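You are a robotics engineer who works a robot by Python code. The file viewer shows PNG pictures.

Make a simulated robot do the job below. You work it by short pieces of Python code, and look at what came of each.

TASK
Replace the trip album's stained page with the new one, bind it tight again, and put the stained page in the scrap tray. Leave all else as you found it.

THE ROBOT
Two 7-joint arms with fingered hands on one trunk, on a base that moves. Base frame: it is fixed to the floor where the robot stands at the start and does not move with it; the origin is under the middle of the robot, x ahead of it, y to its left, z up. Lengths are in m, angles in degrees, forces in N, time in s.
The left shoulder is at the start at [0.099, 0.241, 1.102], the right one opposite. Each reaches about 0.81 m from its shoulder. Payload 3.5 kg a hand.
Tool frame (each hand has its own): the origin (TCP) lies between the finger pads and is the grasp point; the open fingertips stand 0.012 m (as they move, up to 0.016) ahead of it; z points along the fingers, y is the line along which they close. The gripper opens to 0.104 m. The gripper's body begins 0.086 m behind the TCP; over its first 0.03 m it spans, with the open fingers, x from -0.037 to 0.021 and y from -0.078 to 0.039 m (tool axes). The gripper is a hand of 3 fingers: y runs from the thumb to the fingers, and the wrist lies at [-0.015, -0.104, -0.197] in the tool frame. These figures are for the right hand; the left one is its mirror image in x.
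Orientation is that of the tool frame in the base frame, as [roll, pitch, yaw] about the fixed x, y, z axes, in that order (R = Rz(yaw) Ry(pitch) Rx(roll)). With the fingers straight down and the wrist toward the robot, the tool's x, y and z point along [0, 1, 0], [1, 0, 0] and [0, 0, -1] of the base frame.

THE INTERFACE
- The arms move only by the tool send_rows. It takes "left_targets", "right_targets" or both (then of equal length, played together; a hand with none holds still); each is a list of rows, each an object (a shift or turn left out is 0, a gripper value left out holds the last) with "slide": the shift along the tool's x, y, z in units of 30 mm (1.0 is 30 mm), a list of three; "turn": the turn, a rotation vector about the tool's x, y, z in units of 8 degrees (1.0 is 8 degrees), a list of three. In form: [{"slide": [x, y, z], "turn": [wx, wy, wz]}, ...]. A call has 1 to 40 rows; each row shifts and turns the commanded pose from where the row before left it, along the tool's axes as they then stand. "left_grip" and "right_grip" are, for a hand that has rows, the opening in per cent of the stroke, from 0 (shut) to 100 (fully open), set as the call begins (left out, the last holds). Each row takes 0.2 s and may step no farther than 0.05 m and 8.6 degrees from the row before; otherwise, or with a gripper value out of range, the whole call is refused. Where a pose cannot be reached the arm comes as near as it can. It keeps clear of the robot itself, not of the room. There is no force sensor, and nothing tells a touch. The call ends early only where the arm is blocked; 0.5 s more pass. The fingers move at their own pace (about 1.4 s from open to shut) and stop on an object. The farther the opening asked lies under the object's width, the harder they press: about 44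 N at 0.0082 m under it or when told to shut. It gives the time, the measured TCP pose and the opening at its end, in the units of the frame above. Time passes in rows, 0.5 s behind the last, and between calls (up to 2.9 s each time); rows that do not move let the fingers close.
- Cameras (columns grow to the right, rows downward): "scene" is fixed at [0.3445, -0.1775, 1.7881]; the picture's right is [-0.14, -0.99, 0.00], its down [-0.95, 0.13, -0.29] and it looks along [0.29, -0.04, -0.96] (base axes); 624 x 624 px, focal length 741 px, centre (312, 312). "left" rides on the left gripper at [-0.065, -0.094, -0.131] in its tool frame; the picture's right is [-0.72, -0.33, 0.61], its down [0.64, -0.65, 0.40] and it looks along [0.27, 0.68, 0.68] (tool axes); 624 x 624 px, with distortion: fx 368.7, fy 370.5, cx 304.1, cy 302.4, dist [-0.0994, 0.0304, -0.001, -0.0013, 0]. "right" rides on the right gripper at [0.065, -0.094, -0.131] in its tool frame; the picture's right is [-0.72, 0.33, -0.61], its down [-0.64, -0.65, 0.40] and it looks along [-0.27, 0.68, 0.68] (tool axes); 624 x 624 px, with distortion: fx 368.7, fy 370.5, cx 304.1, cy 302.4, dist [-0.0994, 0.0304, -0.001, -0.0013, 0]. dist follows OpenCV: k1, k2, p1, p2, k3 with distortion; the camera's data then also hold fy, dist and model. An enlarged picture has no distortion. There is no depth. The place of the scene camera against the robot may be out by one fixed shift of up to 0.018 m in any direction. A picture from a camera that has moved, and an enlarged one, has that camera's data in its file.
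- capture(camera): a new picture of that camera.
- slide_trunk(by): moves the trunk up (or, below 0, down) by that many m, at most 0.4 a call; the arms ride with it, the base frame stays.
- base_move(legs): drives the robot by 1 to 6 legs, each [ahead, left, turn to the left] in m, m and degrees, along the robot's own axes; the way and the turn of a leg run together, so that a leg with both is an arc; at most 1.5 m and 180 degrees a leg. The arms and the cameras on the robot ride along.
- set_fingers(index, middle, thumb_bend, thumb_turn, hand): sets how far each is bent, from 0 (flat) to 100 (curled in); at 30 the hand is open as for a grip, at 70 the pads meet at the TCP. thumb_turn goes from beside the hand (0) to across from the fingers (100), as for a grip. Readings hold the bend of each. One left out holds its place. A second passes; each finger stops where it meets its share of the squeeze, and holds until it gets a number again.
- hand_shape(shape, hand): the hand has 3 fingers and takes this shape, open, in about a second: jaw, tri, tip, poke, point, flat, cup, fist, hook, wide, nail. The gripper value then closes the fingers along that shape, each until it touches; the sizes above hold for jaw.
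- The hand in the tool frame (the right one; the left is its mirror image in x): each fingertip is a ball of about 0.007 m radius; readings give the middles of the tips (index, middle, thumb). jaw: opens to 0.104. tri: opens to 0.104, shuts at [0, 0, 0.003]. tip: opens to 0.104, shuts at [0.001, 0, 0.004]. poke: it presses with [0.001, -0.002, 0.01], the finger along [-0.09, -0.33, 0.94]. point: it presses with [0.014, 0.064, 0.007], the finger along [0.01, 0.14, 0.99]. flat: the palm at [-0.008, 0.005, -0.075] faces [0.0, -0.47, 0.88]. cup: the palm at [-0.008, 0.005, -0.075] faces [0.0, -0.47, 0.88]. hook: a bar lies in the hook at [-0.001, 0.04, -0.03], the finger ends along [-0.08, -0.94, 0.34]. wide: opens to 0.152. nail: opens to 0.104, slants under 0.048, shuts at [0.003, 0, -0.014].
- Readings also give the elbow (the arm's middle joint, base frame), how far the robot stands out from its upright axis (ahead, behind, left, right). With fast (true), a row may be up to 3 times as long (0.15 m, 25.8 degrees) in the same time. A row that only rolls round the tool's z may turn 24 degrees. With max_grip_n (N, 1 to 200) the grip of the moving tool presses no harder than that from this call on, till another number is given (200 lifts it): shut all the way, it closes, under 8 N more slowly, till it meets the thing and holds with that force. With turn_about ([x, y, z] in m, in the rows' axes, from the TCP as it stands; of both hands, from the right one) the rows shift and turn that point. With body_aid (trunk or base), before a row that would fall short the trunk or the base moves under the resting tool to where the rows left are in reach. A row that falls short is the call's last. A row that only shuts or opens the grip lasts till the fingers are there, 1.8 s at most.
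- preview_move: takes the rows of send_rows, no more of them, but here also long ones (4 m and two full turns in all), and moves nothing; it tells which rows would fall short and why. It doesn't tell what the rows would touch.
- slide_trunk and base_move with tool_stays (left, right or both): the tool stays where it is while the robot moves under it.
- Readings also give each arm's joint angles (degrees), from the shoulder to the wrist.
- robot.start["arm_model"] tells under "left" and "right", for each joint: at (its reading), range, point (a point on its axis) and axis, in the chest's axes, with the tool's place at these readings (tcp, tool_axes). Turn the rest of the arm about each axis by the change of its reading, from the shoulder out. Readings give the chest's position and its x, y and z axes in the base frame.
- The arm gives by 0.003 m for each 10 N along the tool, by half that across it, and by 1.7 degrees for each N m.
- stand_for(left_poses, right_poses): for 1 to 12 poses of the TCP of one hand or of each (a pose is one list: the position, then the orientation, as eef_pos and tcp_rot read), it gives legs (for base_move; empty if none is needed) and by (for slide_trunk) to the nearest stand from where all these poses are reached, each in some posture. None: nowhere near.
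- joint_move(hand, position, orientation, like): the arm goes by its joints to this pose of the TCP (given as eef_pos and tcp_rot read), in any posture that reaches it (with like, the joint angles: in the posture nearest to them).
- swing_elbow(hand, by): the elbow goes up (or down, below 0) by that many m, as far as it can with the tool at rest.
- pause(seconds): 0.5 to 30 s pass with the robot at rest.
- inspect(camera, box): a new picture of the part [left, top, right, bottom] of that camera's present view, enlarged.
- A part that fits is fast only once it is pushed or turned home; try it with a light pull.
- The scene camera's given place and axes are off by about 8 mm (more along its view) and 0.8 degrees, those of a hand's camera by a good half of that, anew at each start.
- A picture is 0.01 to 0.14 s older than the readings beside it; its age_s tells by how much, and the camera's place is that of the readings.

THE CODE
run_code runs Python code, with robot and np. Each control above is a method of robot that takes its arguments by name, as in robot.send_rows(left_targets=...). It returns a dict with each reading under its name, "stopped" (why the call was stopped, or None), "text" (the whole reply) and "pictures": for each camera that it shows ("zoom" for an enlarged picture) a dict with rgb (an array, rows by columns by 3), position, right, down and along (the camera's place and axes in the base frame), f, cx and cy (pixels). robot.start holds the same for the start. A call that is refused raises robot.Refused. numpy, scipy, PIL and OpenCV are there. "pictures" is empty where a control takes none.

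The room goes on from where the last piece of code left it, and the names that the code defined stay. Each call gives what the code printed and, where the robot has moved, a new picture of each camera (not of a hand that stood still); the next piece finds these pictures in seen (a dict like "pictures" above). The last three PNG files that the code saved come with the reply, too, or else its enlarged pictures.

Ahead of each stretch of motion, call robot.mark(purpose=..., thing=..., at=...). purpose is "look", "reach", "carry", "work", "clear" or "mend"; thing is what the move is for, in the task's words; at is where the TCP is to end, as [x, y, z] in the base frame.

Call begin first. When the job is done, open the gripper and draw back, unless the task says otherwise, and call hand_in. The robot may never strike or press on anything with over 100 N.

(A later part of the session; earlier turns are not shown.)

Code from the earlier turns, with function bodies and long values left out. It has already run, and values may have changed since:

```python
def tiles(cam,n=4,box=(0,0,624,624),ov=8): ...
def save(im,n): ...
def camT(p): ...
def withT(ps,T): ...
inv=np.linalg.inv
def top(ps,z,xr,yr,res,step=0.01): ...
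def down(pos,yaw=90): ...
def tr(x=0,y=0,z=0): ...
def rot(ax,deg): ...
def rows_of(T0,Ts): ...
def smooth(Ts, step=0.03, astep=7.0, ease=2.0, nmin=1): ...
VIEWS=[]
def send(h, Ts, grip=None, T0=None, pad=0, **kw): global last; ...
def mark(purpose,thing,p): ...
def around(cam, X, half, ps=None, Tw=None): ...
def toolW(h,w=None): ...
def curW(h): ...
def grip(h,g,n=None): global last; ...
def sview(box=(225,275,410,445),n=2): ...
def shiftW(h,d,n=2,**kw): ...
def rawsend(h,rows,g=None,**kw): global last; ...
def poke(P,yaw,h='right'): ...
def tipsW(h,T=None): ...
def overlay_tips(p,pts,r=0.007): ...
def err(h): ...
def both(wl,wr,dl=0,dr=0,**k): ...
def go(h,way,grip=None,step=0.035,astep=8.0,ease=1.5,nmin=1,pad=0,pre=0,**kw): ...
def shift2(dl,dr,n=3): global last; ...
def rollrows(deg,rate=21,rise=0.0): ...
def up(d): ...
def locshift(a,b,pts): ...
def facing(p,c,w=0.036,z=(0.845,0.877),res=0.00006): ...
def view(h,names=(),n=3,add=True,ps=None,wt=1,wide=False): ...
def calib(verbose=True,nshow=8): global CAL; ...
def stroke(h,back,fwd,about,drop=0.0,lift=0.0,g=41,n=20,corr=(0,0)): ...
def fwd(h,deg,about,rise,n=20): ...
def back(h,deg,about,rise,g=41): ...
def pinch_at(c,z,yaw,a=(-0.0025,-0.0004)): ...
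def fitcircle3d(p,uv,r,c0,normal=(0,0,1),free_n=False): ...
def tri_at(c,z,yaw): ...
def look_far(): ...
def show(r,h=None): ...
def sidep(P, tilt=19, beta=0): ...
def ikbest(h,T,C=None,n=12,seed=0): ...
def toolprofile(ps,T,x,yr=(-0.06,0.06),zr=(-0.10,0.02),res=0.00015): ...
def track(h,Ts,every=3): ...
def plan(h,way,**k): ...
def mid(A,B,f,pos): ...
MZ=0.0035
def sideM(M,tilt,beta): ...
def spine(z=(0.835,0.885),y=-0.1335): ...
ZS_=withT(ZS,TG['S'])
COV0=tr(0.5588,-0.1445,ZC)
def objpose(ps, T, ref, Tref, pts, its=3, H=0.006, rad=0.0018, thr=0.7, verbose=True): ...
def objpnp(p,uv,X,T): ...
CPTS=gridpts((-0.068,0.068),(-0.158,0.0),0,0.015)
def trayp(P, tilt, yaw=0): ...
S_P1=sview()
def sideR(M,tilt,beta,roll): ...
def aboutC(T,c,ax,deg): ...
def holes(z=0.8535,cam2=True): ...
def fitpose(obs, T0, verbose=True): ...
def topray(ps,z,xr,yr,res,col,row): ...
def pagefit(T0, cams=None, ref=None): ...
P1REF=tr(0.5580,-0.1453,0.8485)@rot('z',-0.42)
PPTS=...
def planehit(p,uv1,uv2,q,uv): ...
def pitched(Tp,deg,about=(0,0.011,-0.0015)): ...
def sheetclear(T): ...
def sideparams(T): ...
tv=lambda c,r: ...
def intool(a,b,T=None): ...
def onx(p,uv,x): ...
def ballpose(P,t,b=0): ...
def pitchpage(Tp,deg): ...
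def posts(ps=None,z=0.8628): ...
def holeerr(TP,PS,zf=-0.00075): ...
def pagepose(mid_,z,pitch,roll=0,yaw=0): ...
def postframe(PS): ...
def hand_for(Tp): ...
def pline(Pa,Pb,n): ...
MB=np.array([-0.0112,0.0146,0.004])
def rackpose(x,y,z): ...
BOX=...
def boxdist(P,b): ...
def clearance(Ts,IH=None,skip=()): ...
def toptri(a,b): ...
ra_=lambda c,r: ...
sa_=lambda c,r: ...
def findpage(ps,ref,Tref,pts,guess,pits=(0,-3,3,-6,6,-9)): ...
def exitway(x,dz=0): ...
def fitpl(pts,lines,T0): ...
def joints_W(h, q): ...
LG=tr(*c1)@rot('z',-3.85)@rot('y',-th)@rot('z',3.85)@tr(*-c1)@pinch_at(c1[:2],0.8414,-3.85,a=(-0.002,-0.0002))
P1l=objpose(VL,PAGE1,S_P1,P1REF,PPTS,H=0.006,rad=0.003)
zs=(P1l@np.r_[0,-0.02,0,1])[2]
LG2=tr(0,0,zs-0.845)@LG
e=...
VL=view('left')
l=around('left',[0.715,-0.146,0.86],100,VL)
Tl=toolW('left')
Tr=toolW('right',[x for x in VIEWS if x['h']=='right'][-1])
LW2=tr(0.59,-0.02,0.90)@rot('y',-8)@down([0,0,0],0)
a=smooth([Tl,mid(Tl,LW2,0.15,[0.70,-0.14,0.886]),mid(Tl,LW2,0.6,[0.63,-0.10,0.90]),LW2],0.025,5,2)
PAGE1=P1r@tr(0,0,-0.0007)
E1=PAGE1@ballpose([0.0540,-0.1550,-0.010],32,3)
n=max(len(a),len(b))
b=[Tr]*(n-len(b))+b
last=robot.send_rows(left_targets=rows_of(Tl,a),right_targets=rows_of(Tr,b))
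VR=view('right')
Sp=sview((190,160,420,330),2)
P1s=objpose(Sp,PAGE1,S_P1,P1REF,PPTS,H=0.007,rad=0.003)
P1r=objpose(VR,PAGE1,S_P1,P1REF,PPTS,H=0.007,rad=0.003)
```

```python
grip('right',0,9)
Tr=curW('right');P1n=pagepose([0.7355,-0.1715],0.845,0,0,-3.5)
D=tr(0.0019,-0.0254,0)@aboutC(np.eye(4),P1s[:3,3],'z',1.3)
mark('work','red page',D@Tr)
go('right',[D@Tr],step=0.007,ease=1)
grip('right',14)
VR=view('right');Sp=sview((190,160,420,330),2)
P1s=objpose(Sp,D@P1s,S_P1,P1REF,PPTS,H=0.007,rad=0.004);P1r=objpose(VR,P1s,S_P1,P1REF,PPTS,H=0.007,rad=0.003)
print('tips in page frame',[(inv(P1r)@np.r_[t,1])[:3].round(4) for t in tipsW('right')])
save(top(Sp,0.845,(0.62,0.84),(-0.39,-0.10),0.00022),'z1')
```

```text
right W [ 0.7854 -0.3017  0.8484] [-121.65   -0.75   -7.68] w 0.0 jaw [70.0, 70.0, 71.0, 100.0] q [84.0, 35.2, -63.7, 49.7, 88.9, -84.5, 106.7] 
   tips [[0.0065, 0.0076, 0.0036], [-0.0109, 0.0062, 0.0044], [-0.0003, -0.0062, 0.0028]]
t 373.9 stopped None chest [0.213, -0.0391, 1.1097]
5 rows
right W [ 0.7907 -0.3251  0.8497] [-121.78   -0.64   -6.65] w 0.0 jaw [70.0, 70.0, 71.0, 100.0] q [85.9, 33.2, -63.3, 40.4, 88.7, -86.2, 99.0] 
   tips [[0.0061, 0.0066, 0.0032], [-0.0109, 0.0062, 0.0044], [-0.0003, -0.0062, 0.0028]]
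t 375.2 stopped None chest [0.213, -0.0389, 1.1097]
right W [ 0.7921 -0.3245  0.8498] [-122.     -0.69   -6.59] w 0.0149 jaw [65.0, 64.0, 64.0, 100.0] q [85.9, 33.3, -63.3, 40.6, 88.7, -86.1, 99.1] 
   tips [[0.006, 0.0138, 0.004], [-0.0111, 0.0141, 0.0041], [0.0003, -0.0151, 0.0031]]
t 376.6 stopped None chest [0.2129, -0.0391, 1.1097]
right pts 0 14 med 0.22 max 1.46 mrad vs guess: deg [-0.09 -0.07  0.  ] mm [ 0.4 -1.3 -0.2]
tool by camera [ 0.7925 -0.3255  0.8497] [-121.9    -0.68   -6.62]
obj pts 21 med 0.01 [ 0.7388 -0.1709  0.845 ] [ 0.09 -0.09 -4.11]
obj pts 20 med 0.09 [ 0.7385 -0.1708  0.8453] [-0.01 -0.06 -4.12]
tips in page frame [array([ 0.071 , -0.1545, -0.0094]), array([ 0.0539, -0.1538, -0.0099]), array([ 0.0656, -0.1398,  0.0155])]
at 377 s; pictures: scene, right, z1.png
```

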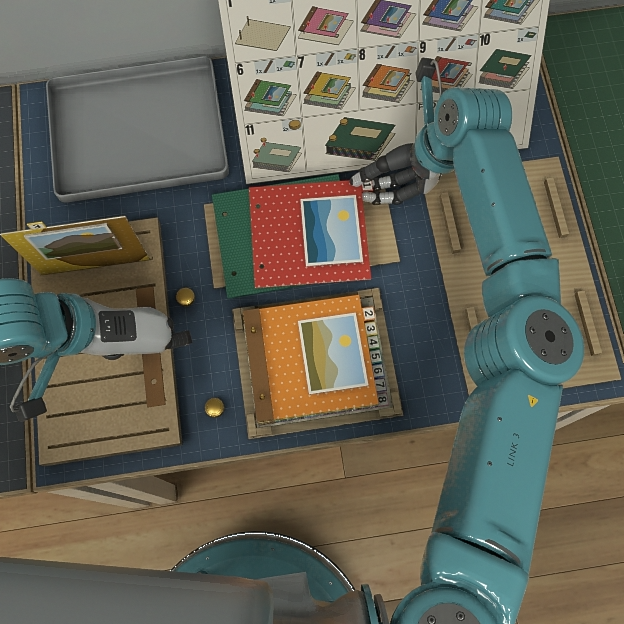

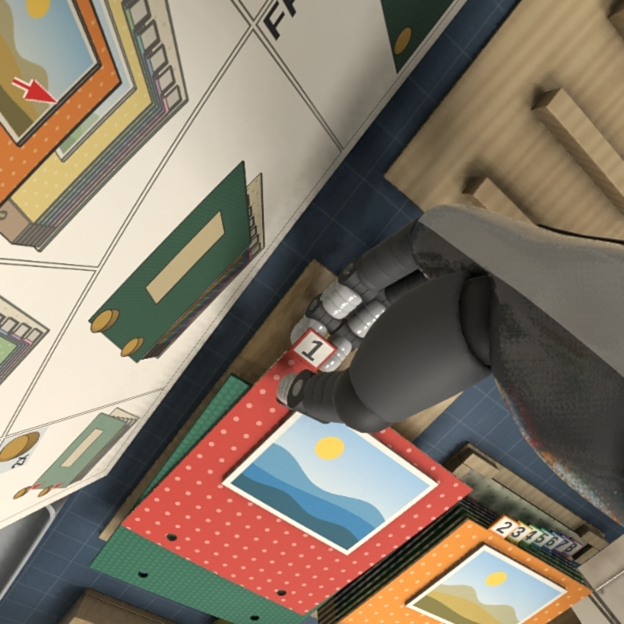

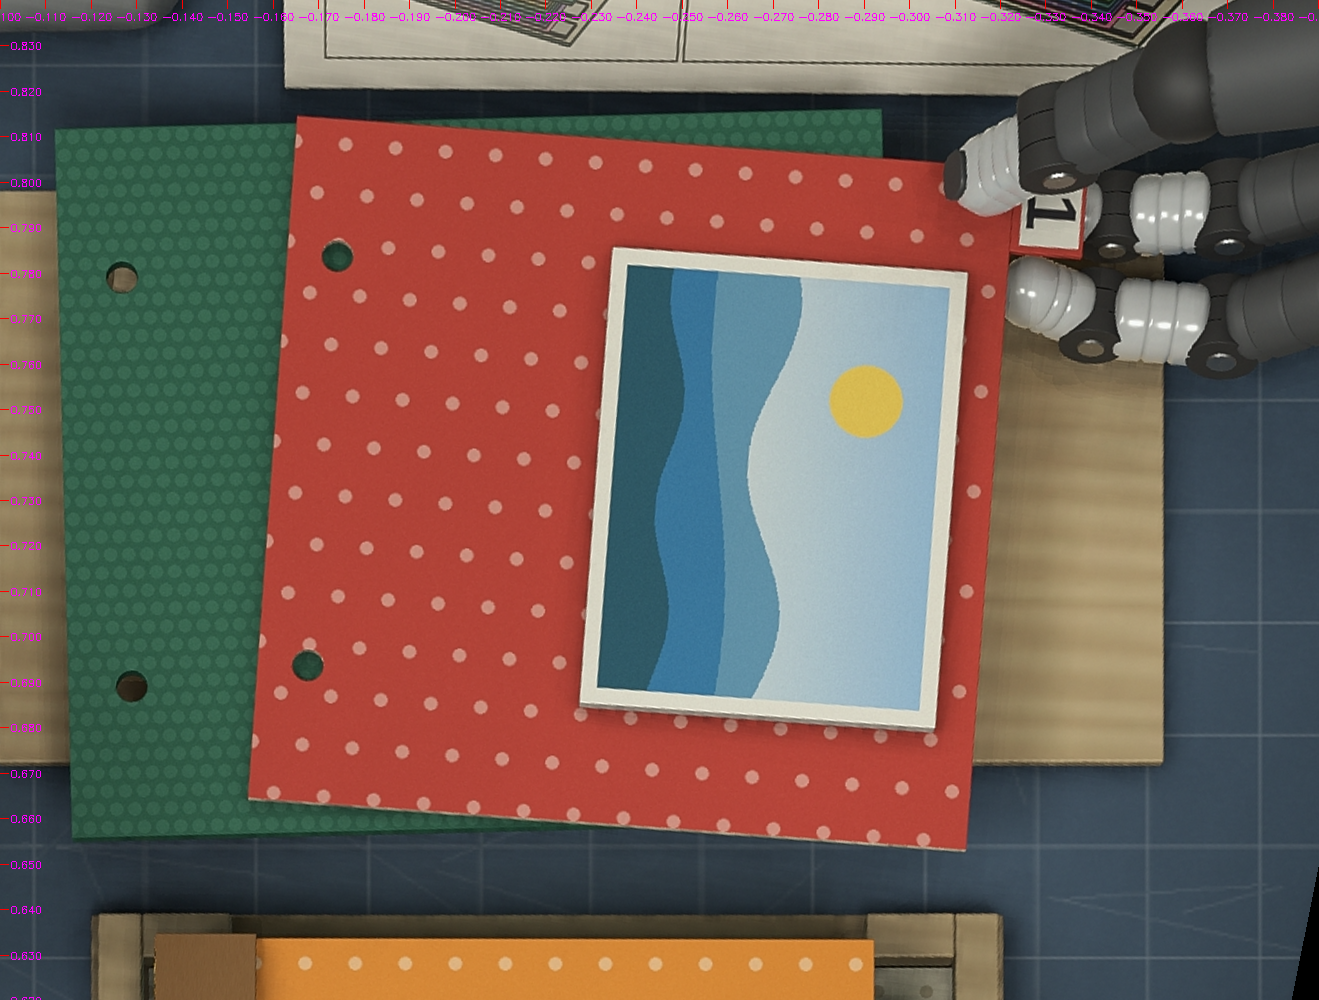

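```python
PAGE1=P1r.copy();Tr=toolW('right')
Ea=PAGE1@ballpose([0.040,-0.142,-0.0106],31,2);Eb=PAGE1@ballpose([0.009,-0.1347,-0.0105],30,0)
Ec=PAGE1@ballpose([0.009,-0.1342,-0.004],24,0);Ed=PAGE1@ballpose([0.009,-0.1318,0.0042],16,0)
b=smooth([Tr,Ea,Eb],0.013,4,1)+smooth([Eb,Ec,Ed],0.005,3.5,1);print(len(b))
mark('reach','red page',Ed)
send('right',b,T0=Tr)
Sp=sview((190,160,420,330),2)
TP=findpage(Sp,S_P1,P1REF,PPTS,pitched(PAGE1,-5.3),(0,2,-2))
tp=[(inv(TP)@np.r_[t,1])[:3].round(4) for t in tipsW('right',curW('right'))];print('tips in page frame',tp)
if tp[2][1]>-0.1315 and tp[1][1]>-0.137:
    grip('right',0,36)
    Sp=sview((190,160,420,330),2)
    TP=findpage(Sp,S_P1,P1REF,PPTS,pitched(TP,-2.2),(0,2,-2))
    print('tips in page frame',[(inv(TP)@np.r_[t,1])[:3].round(4) for t in tipsW('right',curW('right'))],sideparams(inv(TP)@curW('right')))
PS=posts();print(PS)
save(top(Sp,0.850,(0.62,0.84),(-0.39,-0.10),0.00022),'z1')
```

```text
10
right W [ 0.7468 -0.3045  0.8644] [-105.74    0.01   -4.24] w 0.0149 jaw [65.0, 64.0, 64.0, 100.0] q [77.0, 43.9, -57.6, 56.9, 103.9, -84.2, 99.4] 
   tips [[0.006, 0.0138, 0.004], [-0.0111, 0.0141, 0.0041], [0.0003, -0.0151, 0.0031]]
t 379.1 stopped None chest [0.2147, -0.0399, 1.1068]
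obj pts 22 med 0.01 [ 0.7389 -0.1701  0.8452] [-5.25 -0.16 -4.17]
tips in page frame [array([ 0.0236, -0.1333, -0.0074]), array([ 0.0065, -0.1332, -0.0077]), array([ 0.018 , -0.1289,  0.0212])]
right W [ 0.7468 -0.3047  0.8644] [-105.81    0.     -4.24] w 0.0028 jaw [71.0, 70.0, 68.0, 100.0] q [77.0, 43.9, -57.6, 57.0, 103.9, -84.2, 99.5] 
   tips [[0.006, 0.0054, 0.0039], [-0.0094, 0.0061, 0.0039], [0.0005, -0.0068, 0.0023]]
t 380.2 stopped None chest [0.2147, -0.0399, 1.1068]
obj pts 22 med 0.01 [ 0.7395 -0.1701  0.8464] [-7.42 -0.82 -4.29]
tips in page frame [array([ 0.0235, -0.1317, -0.0057]), array([ 0.0081, -0.1319, -0.0062]), array([ 0.0181, -0.1315,  0.0067])] (array([ 0.0175, -0.1313, -0.0002]), np.float64(8.4), np.float64(-0.3), np.float64(0.8))
[[ 0.5131 -0.1451]
 [ 0.6034 -0.1451]]
at 380 s; pictures: scene, right, z1.png
```

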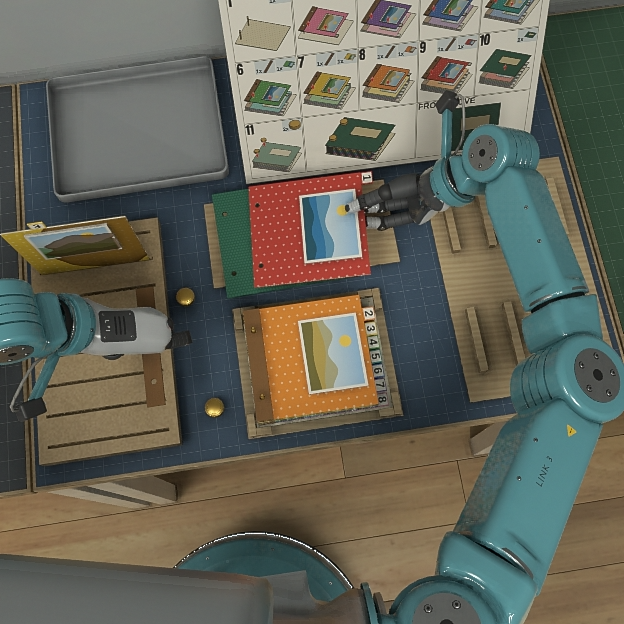

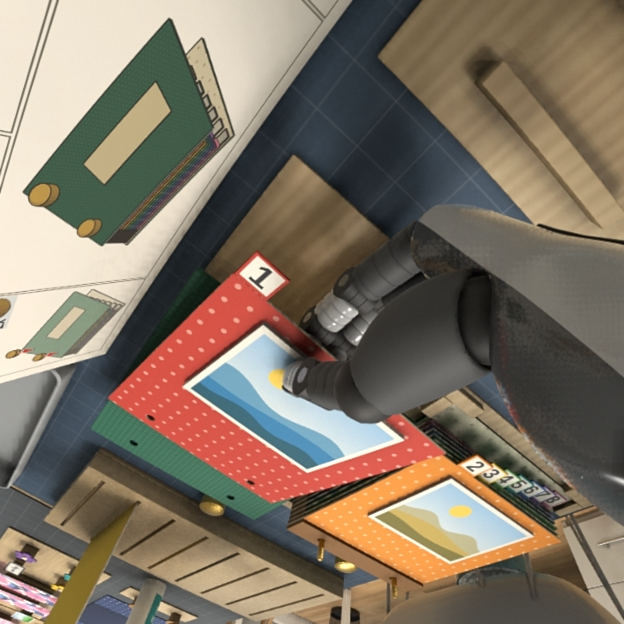

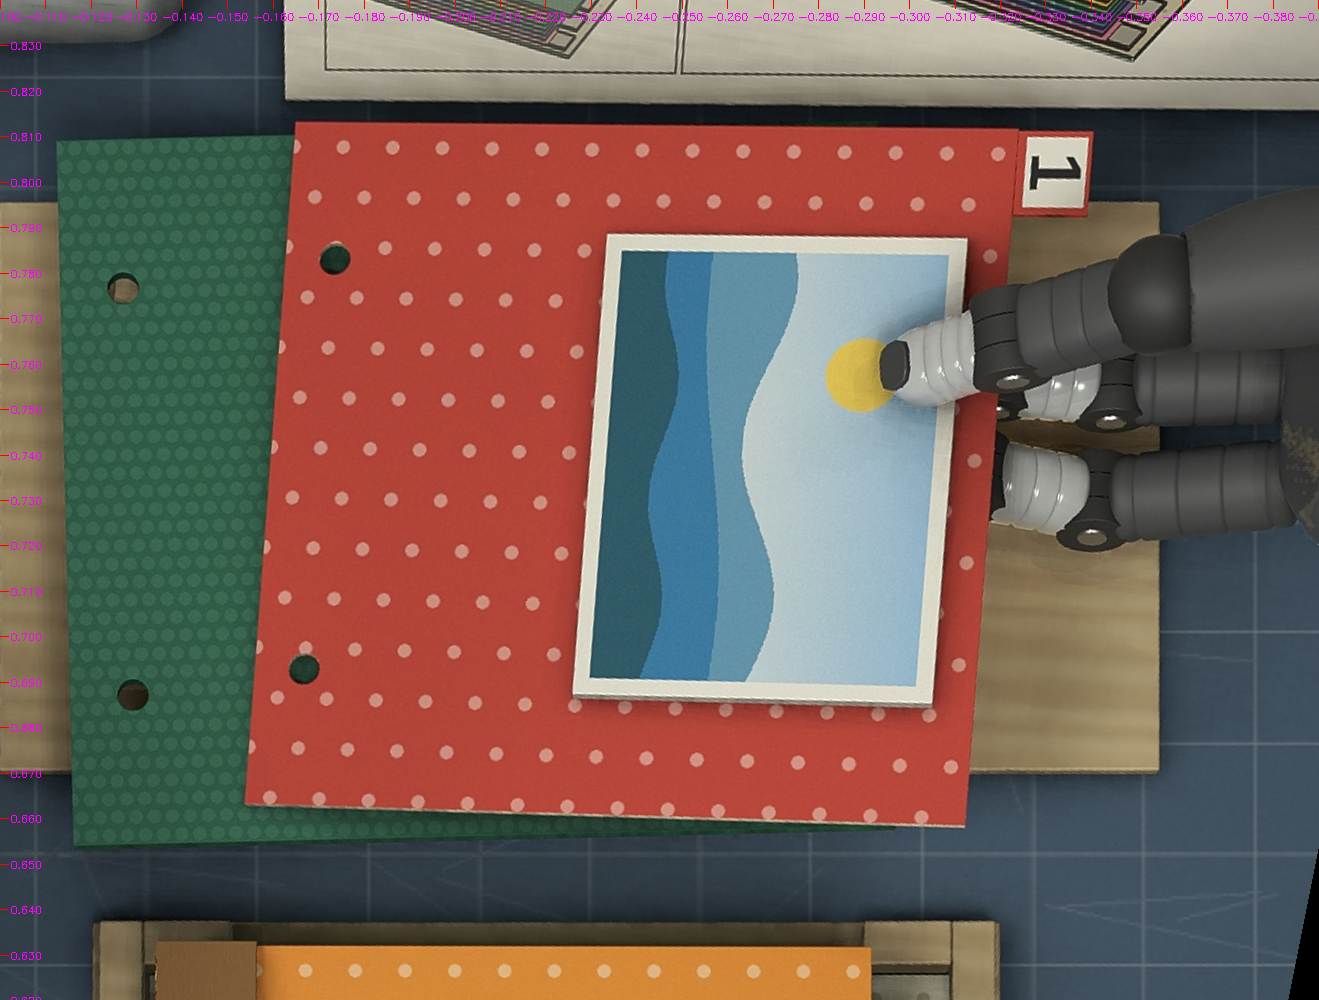

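```python
T0=curW('right');IH=inv(T0)@TP;pm,py=postframe(PS);HY=0.0
way=[hand_for(p) for p in (pagepose([0.7392,-0.1705],0.865,-2,0,-4.2),pagepose([0.72,-0.174],0.886,0.5,0,-3.6),pagepose([0.62,-0.172],0.895,1,0,-1.3),pagepose([0.566,-0.155],0.893,1,0,-0.3),pagepose(pm,0.886,0.0,0,py))]
Ts=plan('right',way,step=0.018,astep=3,ease=2.5)
mark('carry','red page',sideM([0.576,-0.273,0.878],20,0))
go('right',way,step=0.018,astep=3,ease=2.5)
Sn=sview()
TP=findpage(Sn,S_P1,P1REF,PPTS,curW('right')@IH)
print('tips in page frame',[(inv(TP)@np.r_[t,1])[:3].round(4) for t in tipsW('right',curW('right'))])
T0=curW('right');IH=inv(T0)@TP
Pa=pagepose(pm,0.8700,-4.2,0,py);print(sideparams(hand_for(Pa)))
save(holes(TP[2,3]),'z1')
```

```text
15 every row is in reach
15 rows
right W [ 0.576  -0.2806  0.8861] [-98.42   0.51   0.17] w 0.0004 jaw [71.0, 71.0, 68.0, 100.0] q [53.5, 73.9, -50.3, 105.7, 118.7, -68.5, 106.8] 
   tips [[0.0054, 0.0055, 0.0027], [-0.0132, 0.0047, 0.0031], [0.0005, -0.0068, 0.0023]]
t 383.6 stopped None chest [0.2142, -0.0401, 1.1091]
obj pts 22 med 0.02 [ 0.5546 -0.1471  0.886 ] [-0.16  2.75  0.96]
tips in page frame [array([ 0.0248, -0.1321, -0.0049]), array([ 0.0062, -0.1313, -0.0049]), array([ 0.0195, -0.1306,  0.0071])]
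(array([ 0.5776, -0.2751,  0.8797]), np.float64(12.4), np.float64(1.1), np.float64(-2.3))
at 384 s; pictures: scene, right, z1.png
```

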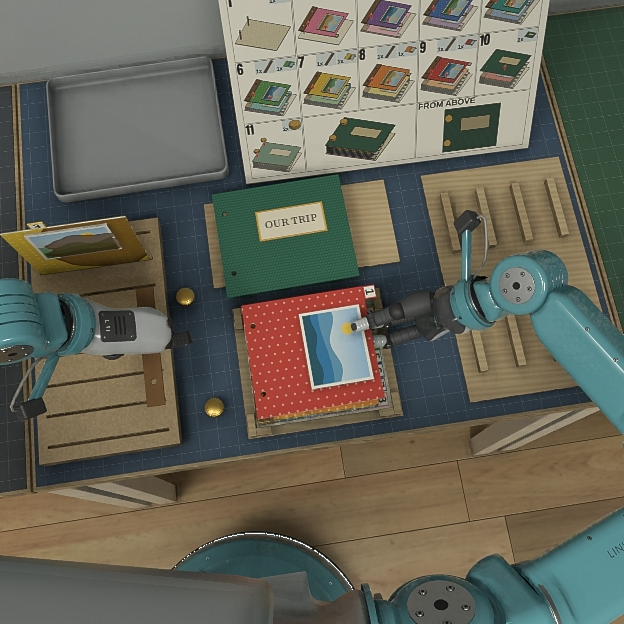

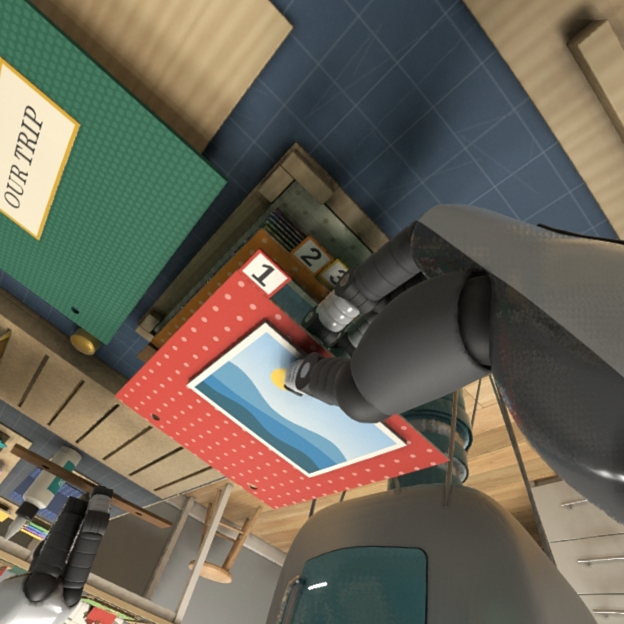

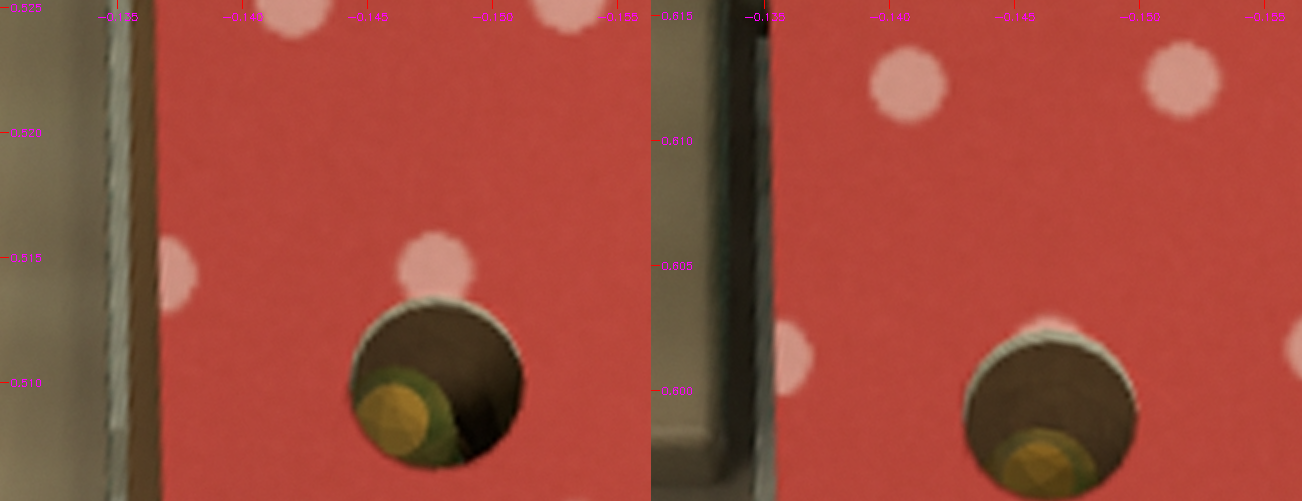

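```python
send('right',[hand_for(P) for P in pline(TP,Pa,4)],T0=T0)
Sn=sview();TP=objpose(Sn,Pa,S_P1,P1REF,PPTS,H=0.007,rad=0.003)
H_=holeerr(TP,PS);im1=holes(0.8628)
if np.abs(H_[:,:2]-PS).max()<0.002 and H_[:,2].min()>0.8645:
    T0=curW('right');IH=inv(T0)@TP
    Pa=pagepose(pm,0.8670,-5.3,0,py);Pb=pagepose(pm,0.8565,-9.5,0,py);print(sideparams(hand_for(Pb)))
    send('right',[hand_for(P) for P in [Pa]+pline(Pa,Pb,3)],T0=T0)
    Sn=sview();TP=objpose(Sn,Pb,S_P1,P1REF,PPTS,H=0.007,rad=0.003)
    PS=posts();print(PS);holeerr(TP,PS)
save(np.vstack([im1,holes(0.857)]),'z1')
```

```text
right W [ 0.5797 -0.2769  0.8811] [-102.35   -2.36   -0.55] w 0.0008 jaw [71.0, 71.0, 68.0, 100.0] q [54.0, 74.7, -50.8, 109.1, 113.1, -65.8, 110.2] 
   tips [[0.0054, 0.0055, 0.0027], [-0.0107, 0.0057, 0.0028], [0.0, -0.0075, 0.0017]]
t 384.8 stopped None chest [0.2143, -0.0401, 1.1091]
obj pts 22 med 0.02 [ 0.5588 -0.1443  0.8702] [-4.15 -0.17 -0.03]
holes-posts mm [[0.65, 0.81], [0.39, 0.72]] z [0.8693 0.8696]
(array([ 0.5794, -0.2728,  0.8786]), np.float64(17.7), np.float64(1.0), np.float64(-2.3))
right W [ 0.5776 -0.2766  0.8784] [-107.69   -2.06   -0.37] w 0.0013 jaw [71.0, 71.0, 68.0, 100.0] q [56.7, 74.0, -51.4, 111.7, 107.1, -68.7, 116.5] 
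   tips [[0.0063, 0.0058, 0.0031], [-0.0098, 0.0056, 0.0035], [0.0, -0.0075, 0.0017]]
t 385.9 stopped None chest [0.2144, -0.0401, 1.1091]
obj pts 22 med 0.02 [ 0.5593 -0.1448  0.8564] [-9.27 -2.   -0.09]
[[ 0.5133 -0.1451]
 [ 0.6038 -0.1451]]
holes-posts mm [[1.14, 0.22], [0.58, 0.04]] z [0.8541 0.8572]
at 386 s; pictures: scene, right, z1.png
```

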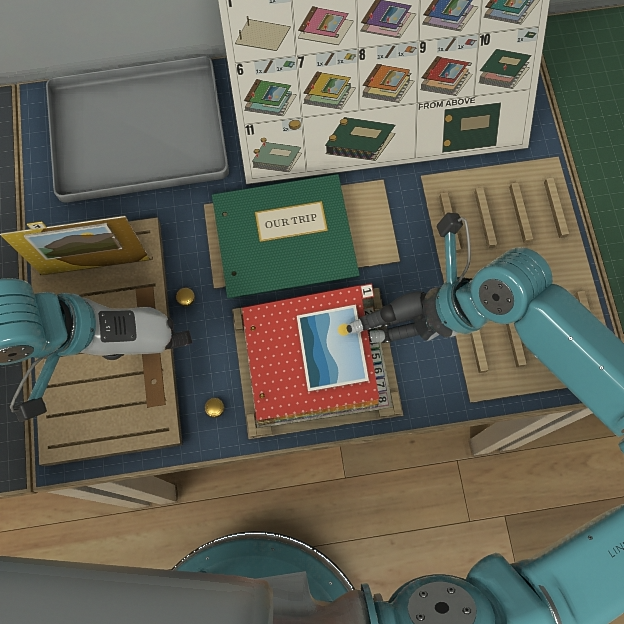

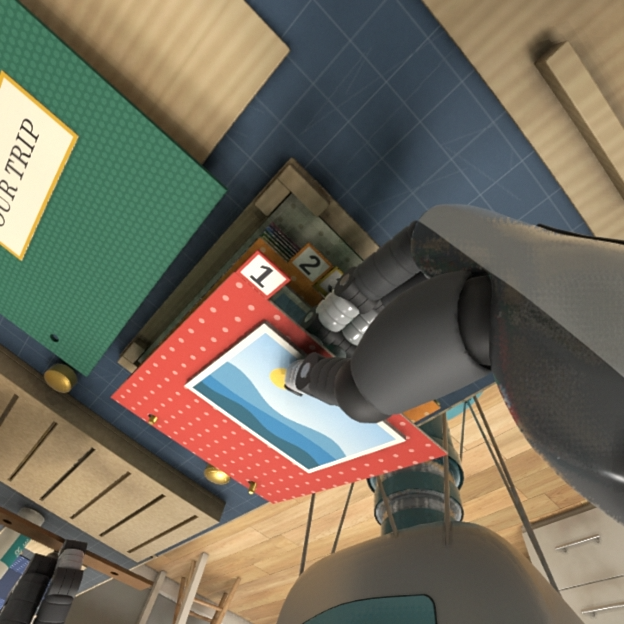

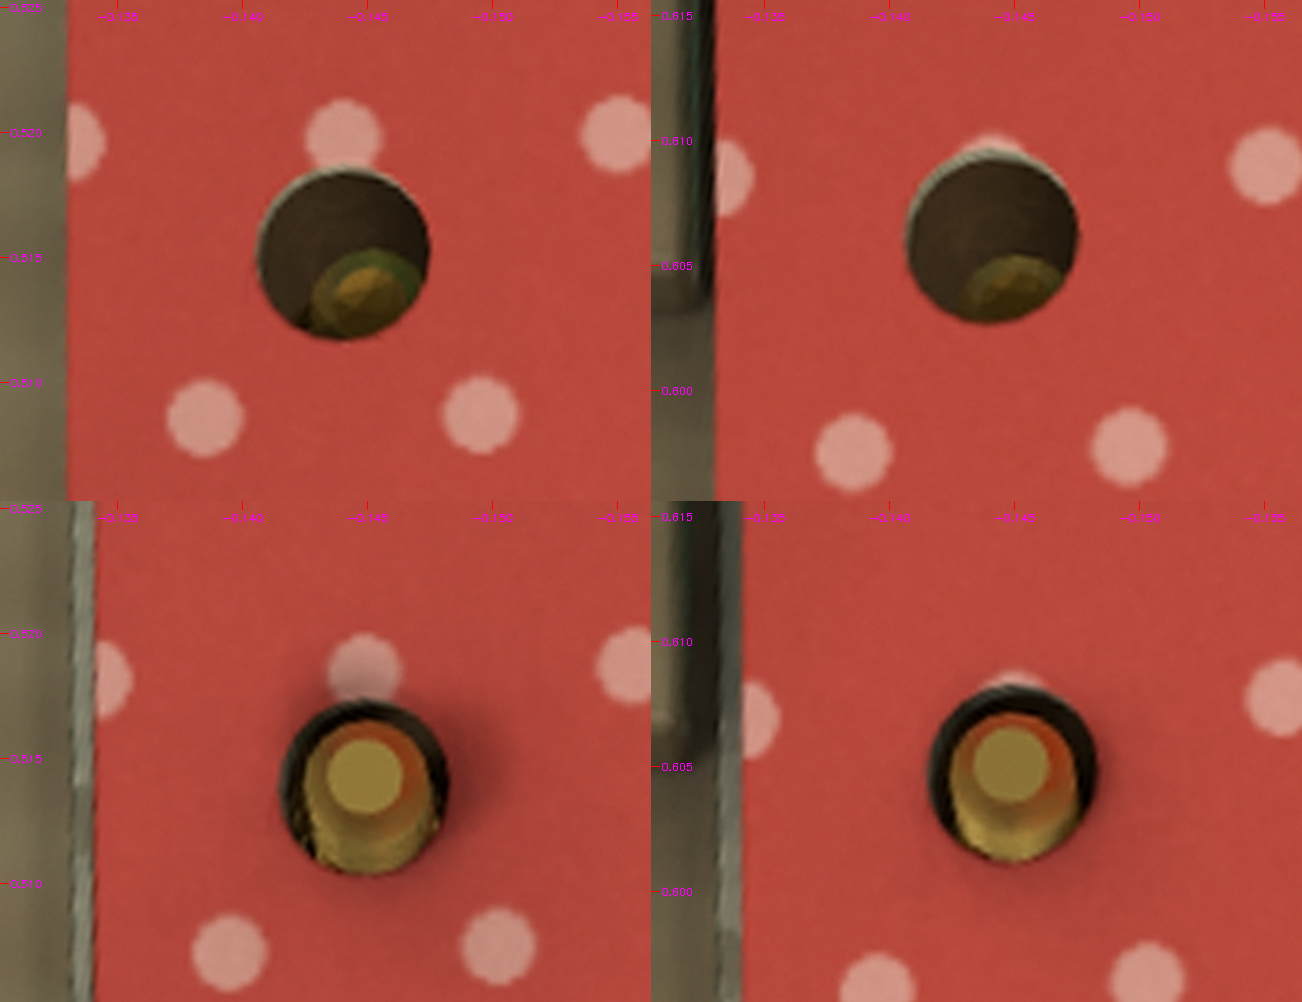

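```python
T0=curW('right');IH=inv(T0)@TP;pm,py=postframe(PS)
Pb=pagepose(pm,0.8502,-12.3,-0.5,py);print(sideparams(hand_for(Pb)))
send('right',[hand_for(P) for P in pline(TP,Pb,2)],T0=T0)
mark('clear','red page',ballpose([0.57,-0.322,0.856],38,0))
grip('right',14)
Sn=sview()
TP=objpose(Sn,pagepose(pm,0.850,-10.2,0,py),S_P1,P1REF,PPTS,H=0.007,rad=0.003)
VR=view('right');Sp=sview((190,160,420,330),2)
print(COV0,len(CPTS),CPTS[:3])
CV=objpose(Sp,tr(0.7338,-0.128,0.8431)@rot('z',1.3),ZS_,COV0,CPTS)
CVr=objpose(VR,CV,ZS_,COV0,CPTS)
save(top(Sp,0.8431,(0.64,0.84),(-0.39,-0.10),0.00022),'z1')
save(top(VR,0.815,(0.64,0.84),(-0.39,-0.10),0.00022),'z2')
```

```text
(array([ 0.5776, -0.2722,  0.8774]), np.float64(20.7), np.float64(0.5), np.float64(-0.6))
right W [ 0.5771 -0.2752  0.8786] [-110.89   -0.75   -0.27] w 0.0013 jaw [71.0, 71.0, 68.0, 100.0] q [58.8, 72.6, -51.8, 112.4, 104.0, -72.2, 120.7] 
   tips [[0.0063, 0.0058, 0.0031], [-0.0098, 0.0056, 0.0035], [0.0, -0.0075, 0.0017]]
t 386.5 stopped None chest [0.2143, -0.0401, 1.1091]
right W [ 0.5772 -0.2753  0.8786] [-110.9    -0.77   -0.26] w 0.0146 jaw [65.0, 65.0, 64.0, 100.0] q [58.9, 72.6, -51.8, 112.4, 104.0, -72.2, 120.7] 
   tips [[0.0061, 0.0145, 0.0044], [-0.0102, 0.0142, 0.004], [0.0003, -0.0152, 0.0031]]
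t 387.6 stopped None chest [0.2143, -0.0401, 1.1091]
obj pts 22 med 0.02 [ 0.5591 -0.1454  0.8498] [-9.66 -0.13 -0.41]
right pts 0 25 med 0.59 max 1.47 mrad vs guess: deg [ 0.04 -0.03 -0.04] mm [ 0.9 -1.4  0.2]
tool by camera [ 0.5782 -0.2767  0.8788] [-110.9    -0.83   -0.24]
[[ 1.      0.      0.      0.5588]
 [ 0.      1.      0.     -0.1445]
 [ 0.      0.      1.      0.8543]
 [ 0.      0.      0.      1.    ]] 110 [array([-0.068, -0.158,  0.   ]), array([-0.068, -0.143,  0.   ]), array([-0.068, -0.128,  0.   ])]
obj pts 93 med 0.03 [ 0.7351 -0.1277  0.8429] [ 0.03 -0.06  1.4 ]
obj pts 54 med 0.24 [ 0.7351 -0.1277  0.8431] [ 0.09 -0.25  1.38]
at 389 s; pictures: scene, right, z1.png, z2.png
```

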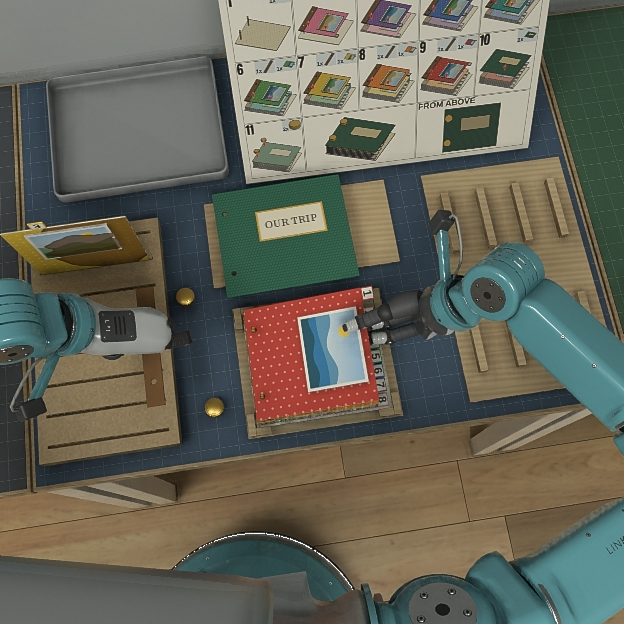

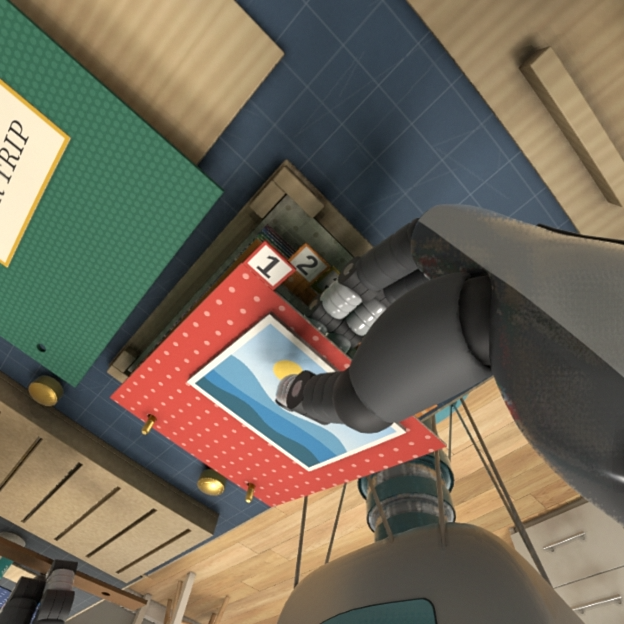

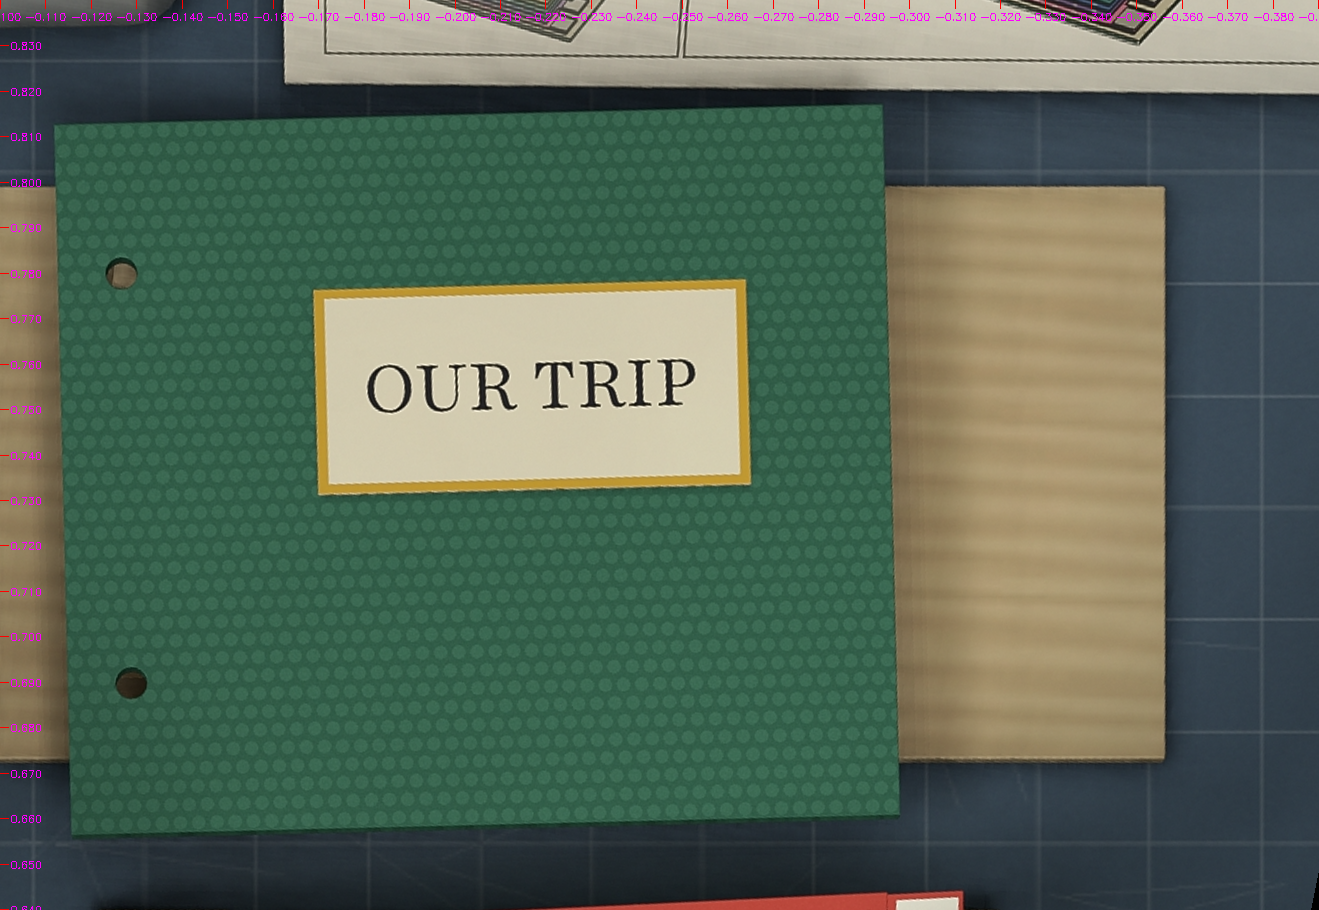

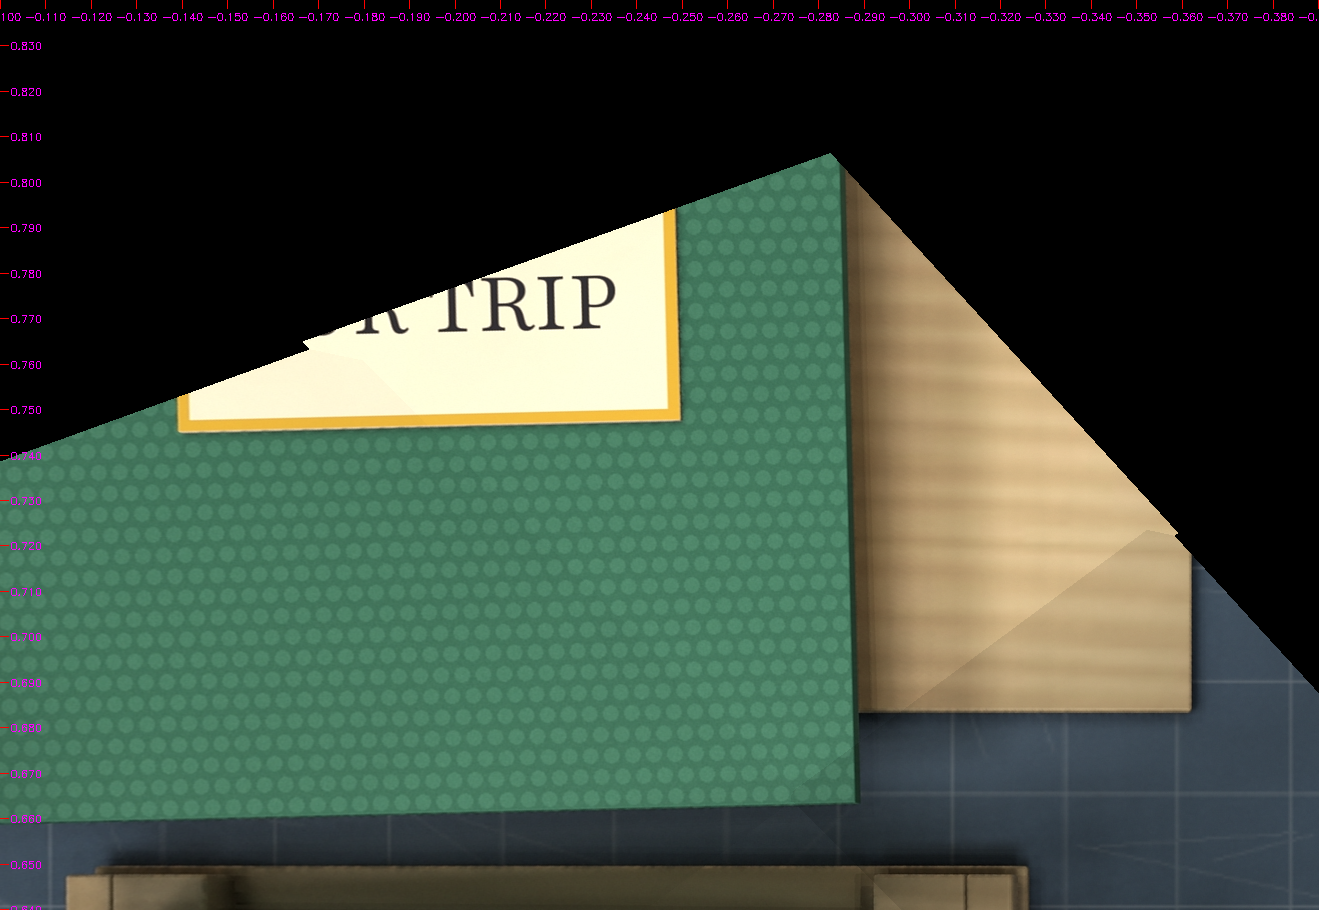

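```python
print(MB, MZ)
print(last['text'])
ps=sview((190,160,420,330),2)
print(len(ps))
im=robot.capture(camera='scene')['pictures']['scene']['rgb']
save(im,'z1')
```

```text
[-0.0112  0.0146  0.004 ] 0.0035
clock: 387.6
left_eef_pos: [0.5922, -0.0188, 0.8908]
left_tcp_rot: [180.0, -7.9, 1.0]
left_width: 0.0159
left_shape: nail
left_bend: [73.0, 100.0, 50.0, 100.0]
left_fingertips: [[-0.0031, 0.0148, -0.0131], [0.0088, -0.0033, -0.0571], [-0.0023, -0.017, -0.0141]]
left_joint angles: [111.8, 34.3, -103.9, 114.0, 93.7, -41.3, -13.4]
left_elbow: [0.4984, 0.3482, 1.1364]
right_eef_pos: [0.5862, -0.2746, 0.8697]
right_tcp_rot: [-110.9, -0.9, 0.6]
right_width: 0.0146
right_shape: jaw
right_bend: [65.0, 65.0, 64.0, 100.0]
right_fingertips: [[0.0061, 0.0145, 0.0044], [-0.0102, 0.0142, 0.004], [0.0003, -0.0152, 0.0031]]
right_joint angles: [58.9, 72.6, -51.8, 112.4, 104.0, -72.2, 120.7]
right_elbow: [0.3269, -0.5623, 1.0386]
right joints allow a turn about the tool's z of: [100.0, -60.0]
trunk travel left (down, up): [-0.202, 0.552]
robot x, y, heading: [0.1319, -0.0393, 0.1]
stands out: [0.531, 0.24, 0.453, 0.593]
chest position: [0.2143, -0.0401, 1.1091]
chest axes: [[0.9758, 0.0017, -0.2186], [-0.0017, 1.0, 0.0], [0.2186, 0.0004, 0.9758]]
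4
at 389 s; pictures: z1.png
```

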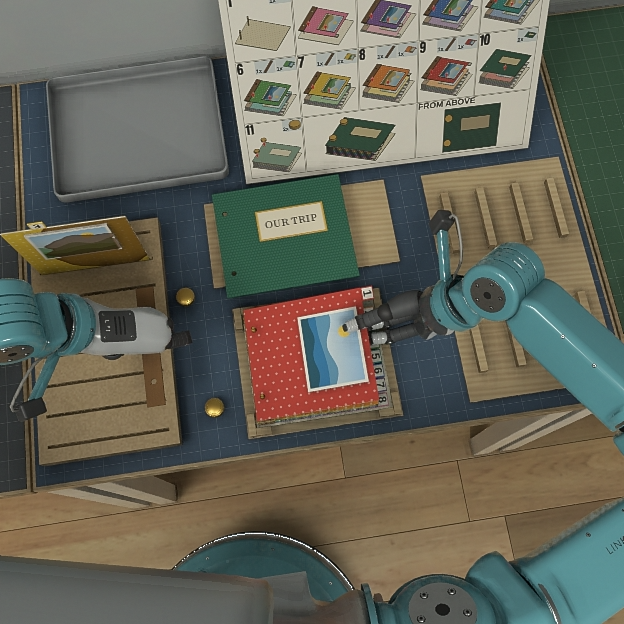

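```python
for k in ['NL','NR','NH','SPT','IS','PS','LWAIT','CV','COV0']:
    print(k, np.round(globals().get(k),4) if globals().get(k) is not None else None)
print(BOX)
print(curW('left').round(4)); print(curW('right').round(4))
print([ (v['h'],v['t']) for v in VIEWS[-5:]])
pl=view('left',add=False)
im=robot.capture(camera='left')['pictures']['left']['rgb'];save(im,'z1')
im=robot.capture(camera='right')['pictures']['right']['rgb'];save(im,'z2')
PS=posts();print(PS)
```

```text
NL [-0.075  0.011  0.   ]
NR [-0.075 -0.011  0.   ]
NH [-0.0451  0.      0.    ]
SPT [[ 0.9979 -0.0034 -0.0651  0.5581]
 [ 0.0025  0.9999 -0.0142 -0.1449]
 [ 0.0652  0.0141  0.9978  0.8764]
 [ 0.      0.      0.      1.    ]]
IS [[ 0.9976 -0.0102 -0.068  -0.0027]
 [-0.0094 -0.9999  0.012  -0.001 ]
 [-0.0682 -0.0113 -0.9976 -0.0067]
 [ 0.      0.      0.      1.    ]]
PS [[ 0.5133 -0.1451]
 [ 0.6038 -0.1451]]
LWAIT [[ 1.    0.    0.    0.6 ]
 [ 0.   -1.   -0.   -0.02]
 [ 0.    0.   -1.    0.9 ]
 [ 0.    0.    0.    1.  ]]
CV [[ 0.9997 -0.0245 -0.0011  0.7351]
 [ 0.0245  0.9997 -0.0006 -0.1277]
 [ 0.0011  0.0006  1.      0.8429]
 [ 0.      0.      0.      1.    ]]
COV0 [[ 1.      0.      0.      0.5588]
 [ 0.      1.      0.     -0.1445]
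 [ 0.      0.      1.      0.8543]
 [ 0.      0.      0.      1.    ]]
{'newpage': ((0.71, -0.017, 0.81), (0.745, 0.136, 0.99)), 'rack': ((0.473, -0.032, 0.81), (0.793, 0.148, 0.835)), 'pile': ((0.644, -0.342, 0.81), (0.818, -0.11, 0.853)), 'album': ((0.48, -0.31, 0.81), (0.636, -0.132, 0.845)), 'posts': ((0.51, -0.148, 0.81), (0.607, -0.141, 0.863)), 'glue': ((0.585, 0.22, 0.81), (0.635, 0.27, 0.96))}
[[ 0.9905  0.0025  0.1374  0.5882]
 [ 0.0025 -1.     -0.0003 -0.0185]
 [ 0.1374  0.0007 -0.9905  0.9023]
 [ 0.      0.      0.      1.    ]]
[[ 0.9999  0.011   0.009   0.5772]
 [-0.0045 -0.3567  0.9342 -0.2753]
 [ 0.0135 -0.9341 -0.3566  0.8786]
 [ 0.      0.      0.      1.    ]]
[('left', 366.3), ('left', 369.8), ('right', 372.4), ('right', 376.6), ('right', 387.6)]
left pts 0 27 med 0.26 max 1.43 mrad vs guess: deg [-0.01  0.04  0.07] mm [ 1.1 -0.8  0.5]
[[ 0.5131 -0.1451]
 [ 0.6034 -0.1451]]
at 389 s; pictures: z1.png, z2.png
```

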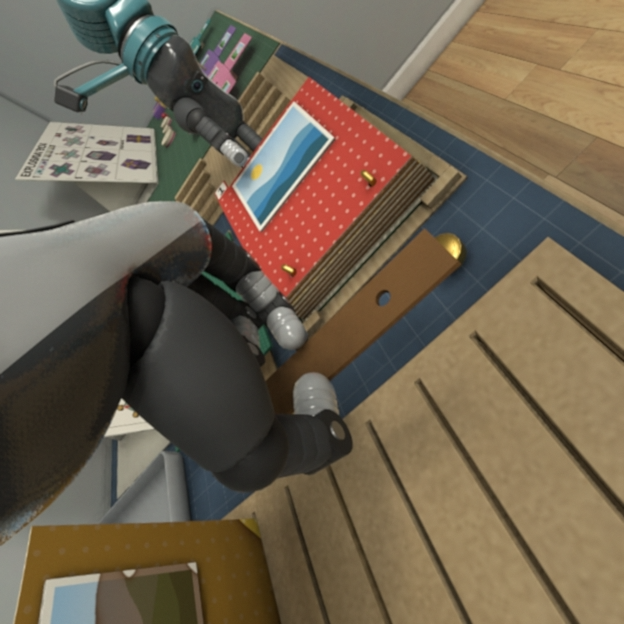

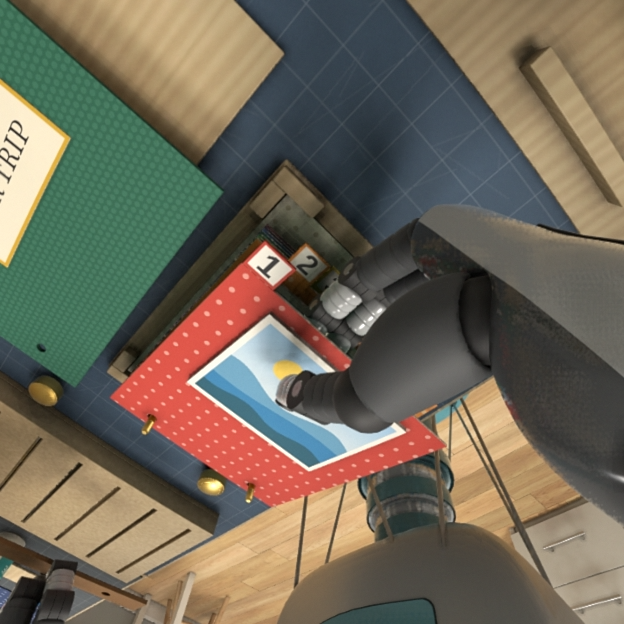

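```python
T0=err('right');b0=(T0@np.r_[MB,1])[:3];print(b0)
seg1=smooth([T0]+exitway(b0[0],0.0075),0.007,5,1)
bx=(CV@np.r_[-0.031,-0.159,0,1])[:3];print('ball at the grasp',bx)
CPRE=ballpose([bx[0],bx[1]-0.030,0.838],37,0)
seg2=smooth([seg1[-1],ballpose([b0[0]+0.025,-0.338,0.859],38,0),ballpose([0.675,-0.338,0.853],37,0),CPRE],0.025,6,1.5)
Rr=seg1+seg2
Tl0=curW('left')
LH=Tl0.copy();LH[:3,3]=[0.5583+0.0035,-0.1451-0.0005,0.871]
LM=Tl0.copy();LM[:3,3]=[0.567,-0.125,0.891]
Ll=smooth([Tl0,LM,LH],0.02,6,1.5)
Ll=[Tl0]*(len(Rr)-len(Ll))+Ll
print(len(seg1),len(seg2),len(Ll))
rl,rr=rows_of(Tl0,Ll),rows_of(T0,Rr)
print(robot.preview_move(left_targets=rl,right_targets=rr)['text'][:400])
for T in Rr[::2]: print((T@np.r_[MB,1])[:3].round(4),sideparams(T)[1:])
```

```text
[ 0.5673 -0.2781  0.8635]
ball at the grasp [ 0.708  -0.2874  0.8428]
10 8 18
every row is in reach
left fingertips at the last pose, as now bent (base frame): [[0.563, -0.162, 0.871], [0.569, -0.144, 0.916], [0.564, -0.13, 0.872]]
right fingertips at the last pose, as now bent (base frame): [[0.734, -0.312, 0.828], [0.718, -0.312, 0.828], [0.728, -0.295, 0.852]]
[ 0.5673 -0.2792  0.8635] (np.float64(23.2), np.float64(0.4), np.float64(-0.7))
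[ 0.5673 -0.2851  0.8614] (np.float64(32.6), np.float64(0.0), np.float64(0.0))
[ 0.5673 -0.2943  0.856 ] (np.float64(41.3), np.float64(0.0), np.float64(0.0))
[ 0.5675 -0.3072  0.8539] (np.float64(42.1), np.float64(0.0), np.float64(0.0))
[ 0.5703 -0.3192  0.8555] (np.float64(39.6), np.float64(0.0), np.float64(0.0))
[ 0.5777 -0.3289  0.8577] (np.float64(38.7), np.float64(0.0), np.float64(0.0))
[ 0.6175 -0.3381  0.8583] (np.float64(37.7), np.float64(0.0), np.float64(0.0))
[ 0.6652 -0.338   0.8543] (np.float64(37.1), np.float64(0.0), np.float64(0.0))
[ 0.7016 -0.3233  0.842 ] (np.float64(37.0), np.float64(0.0), np.float64(0.0))
at 389 s; pictures: scene
```

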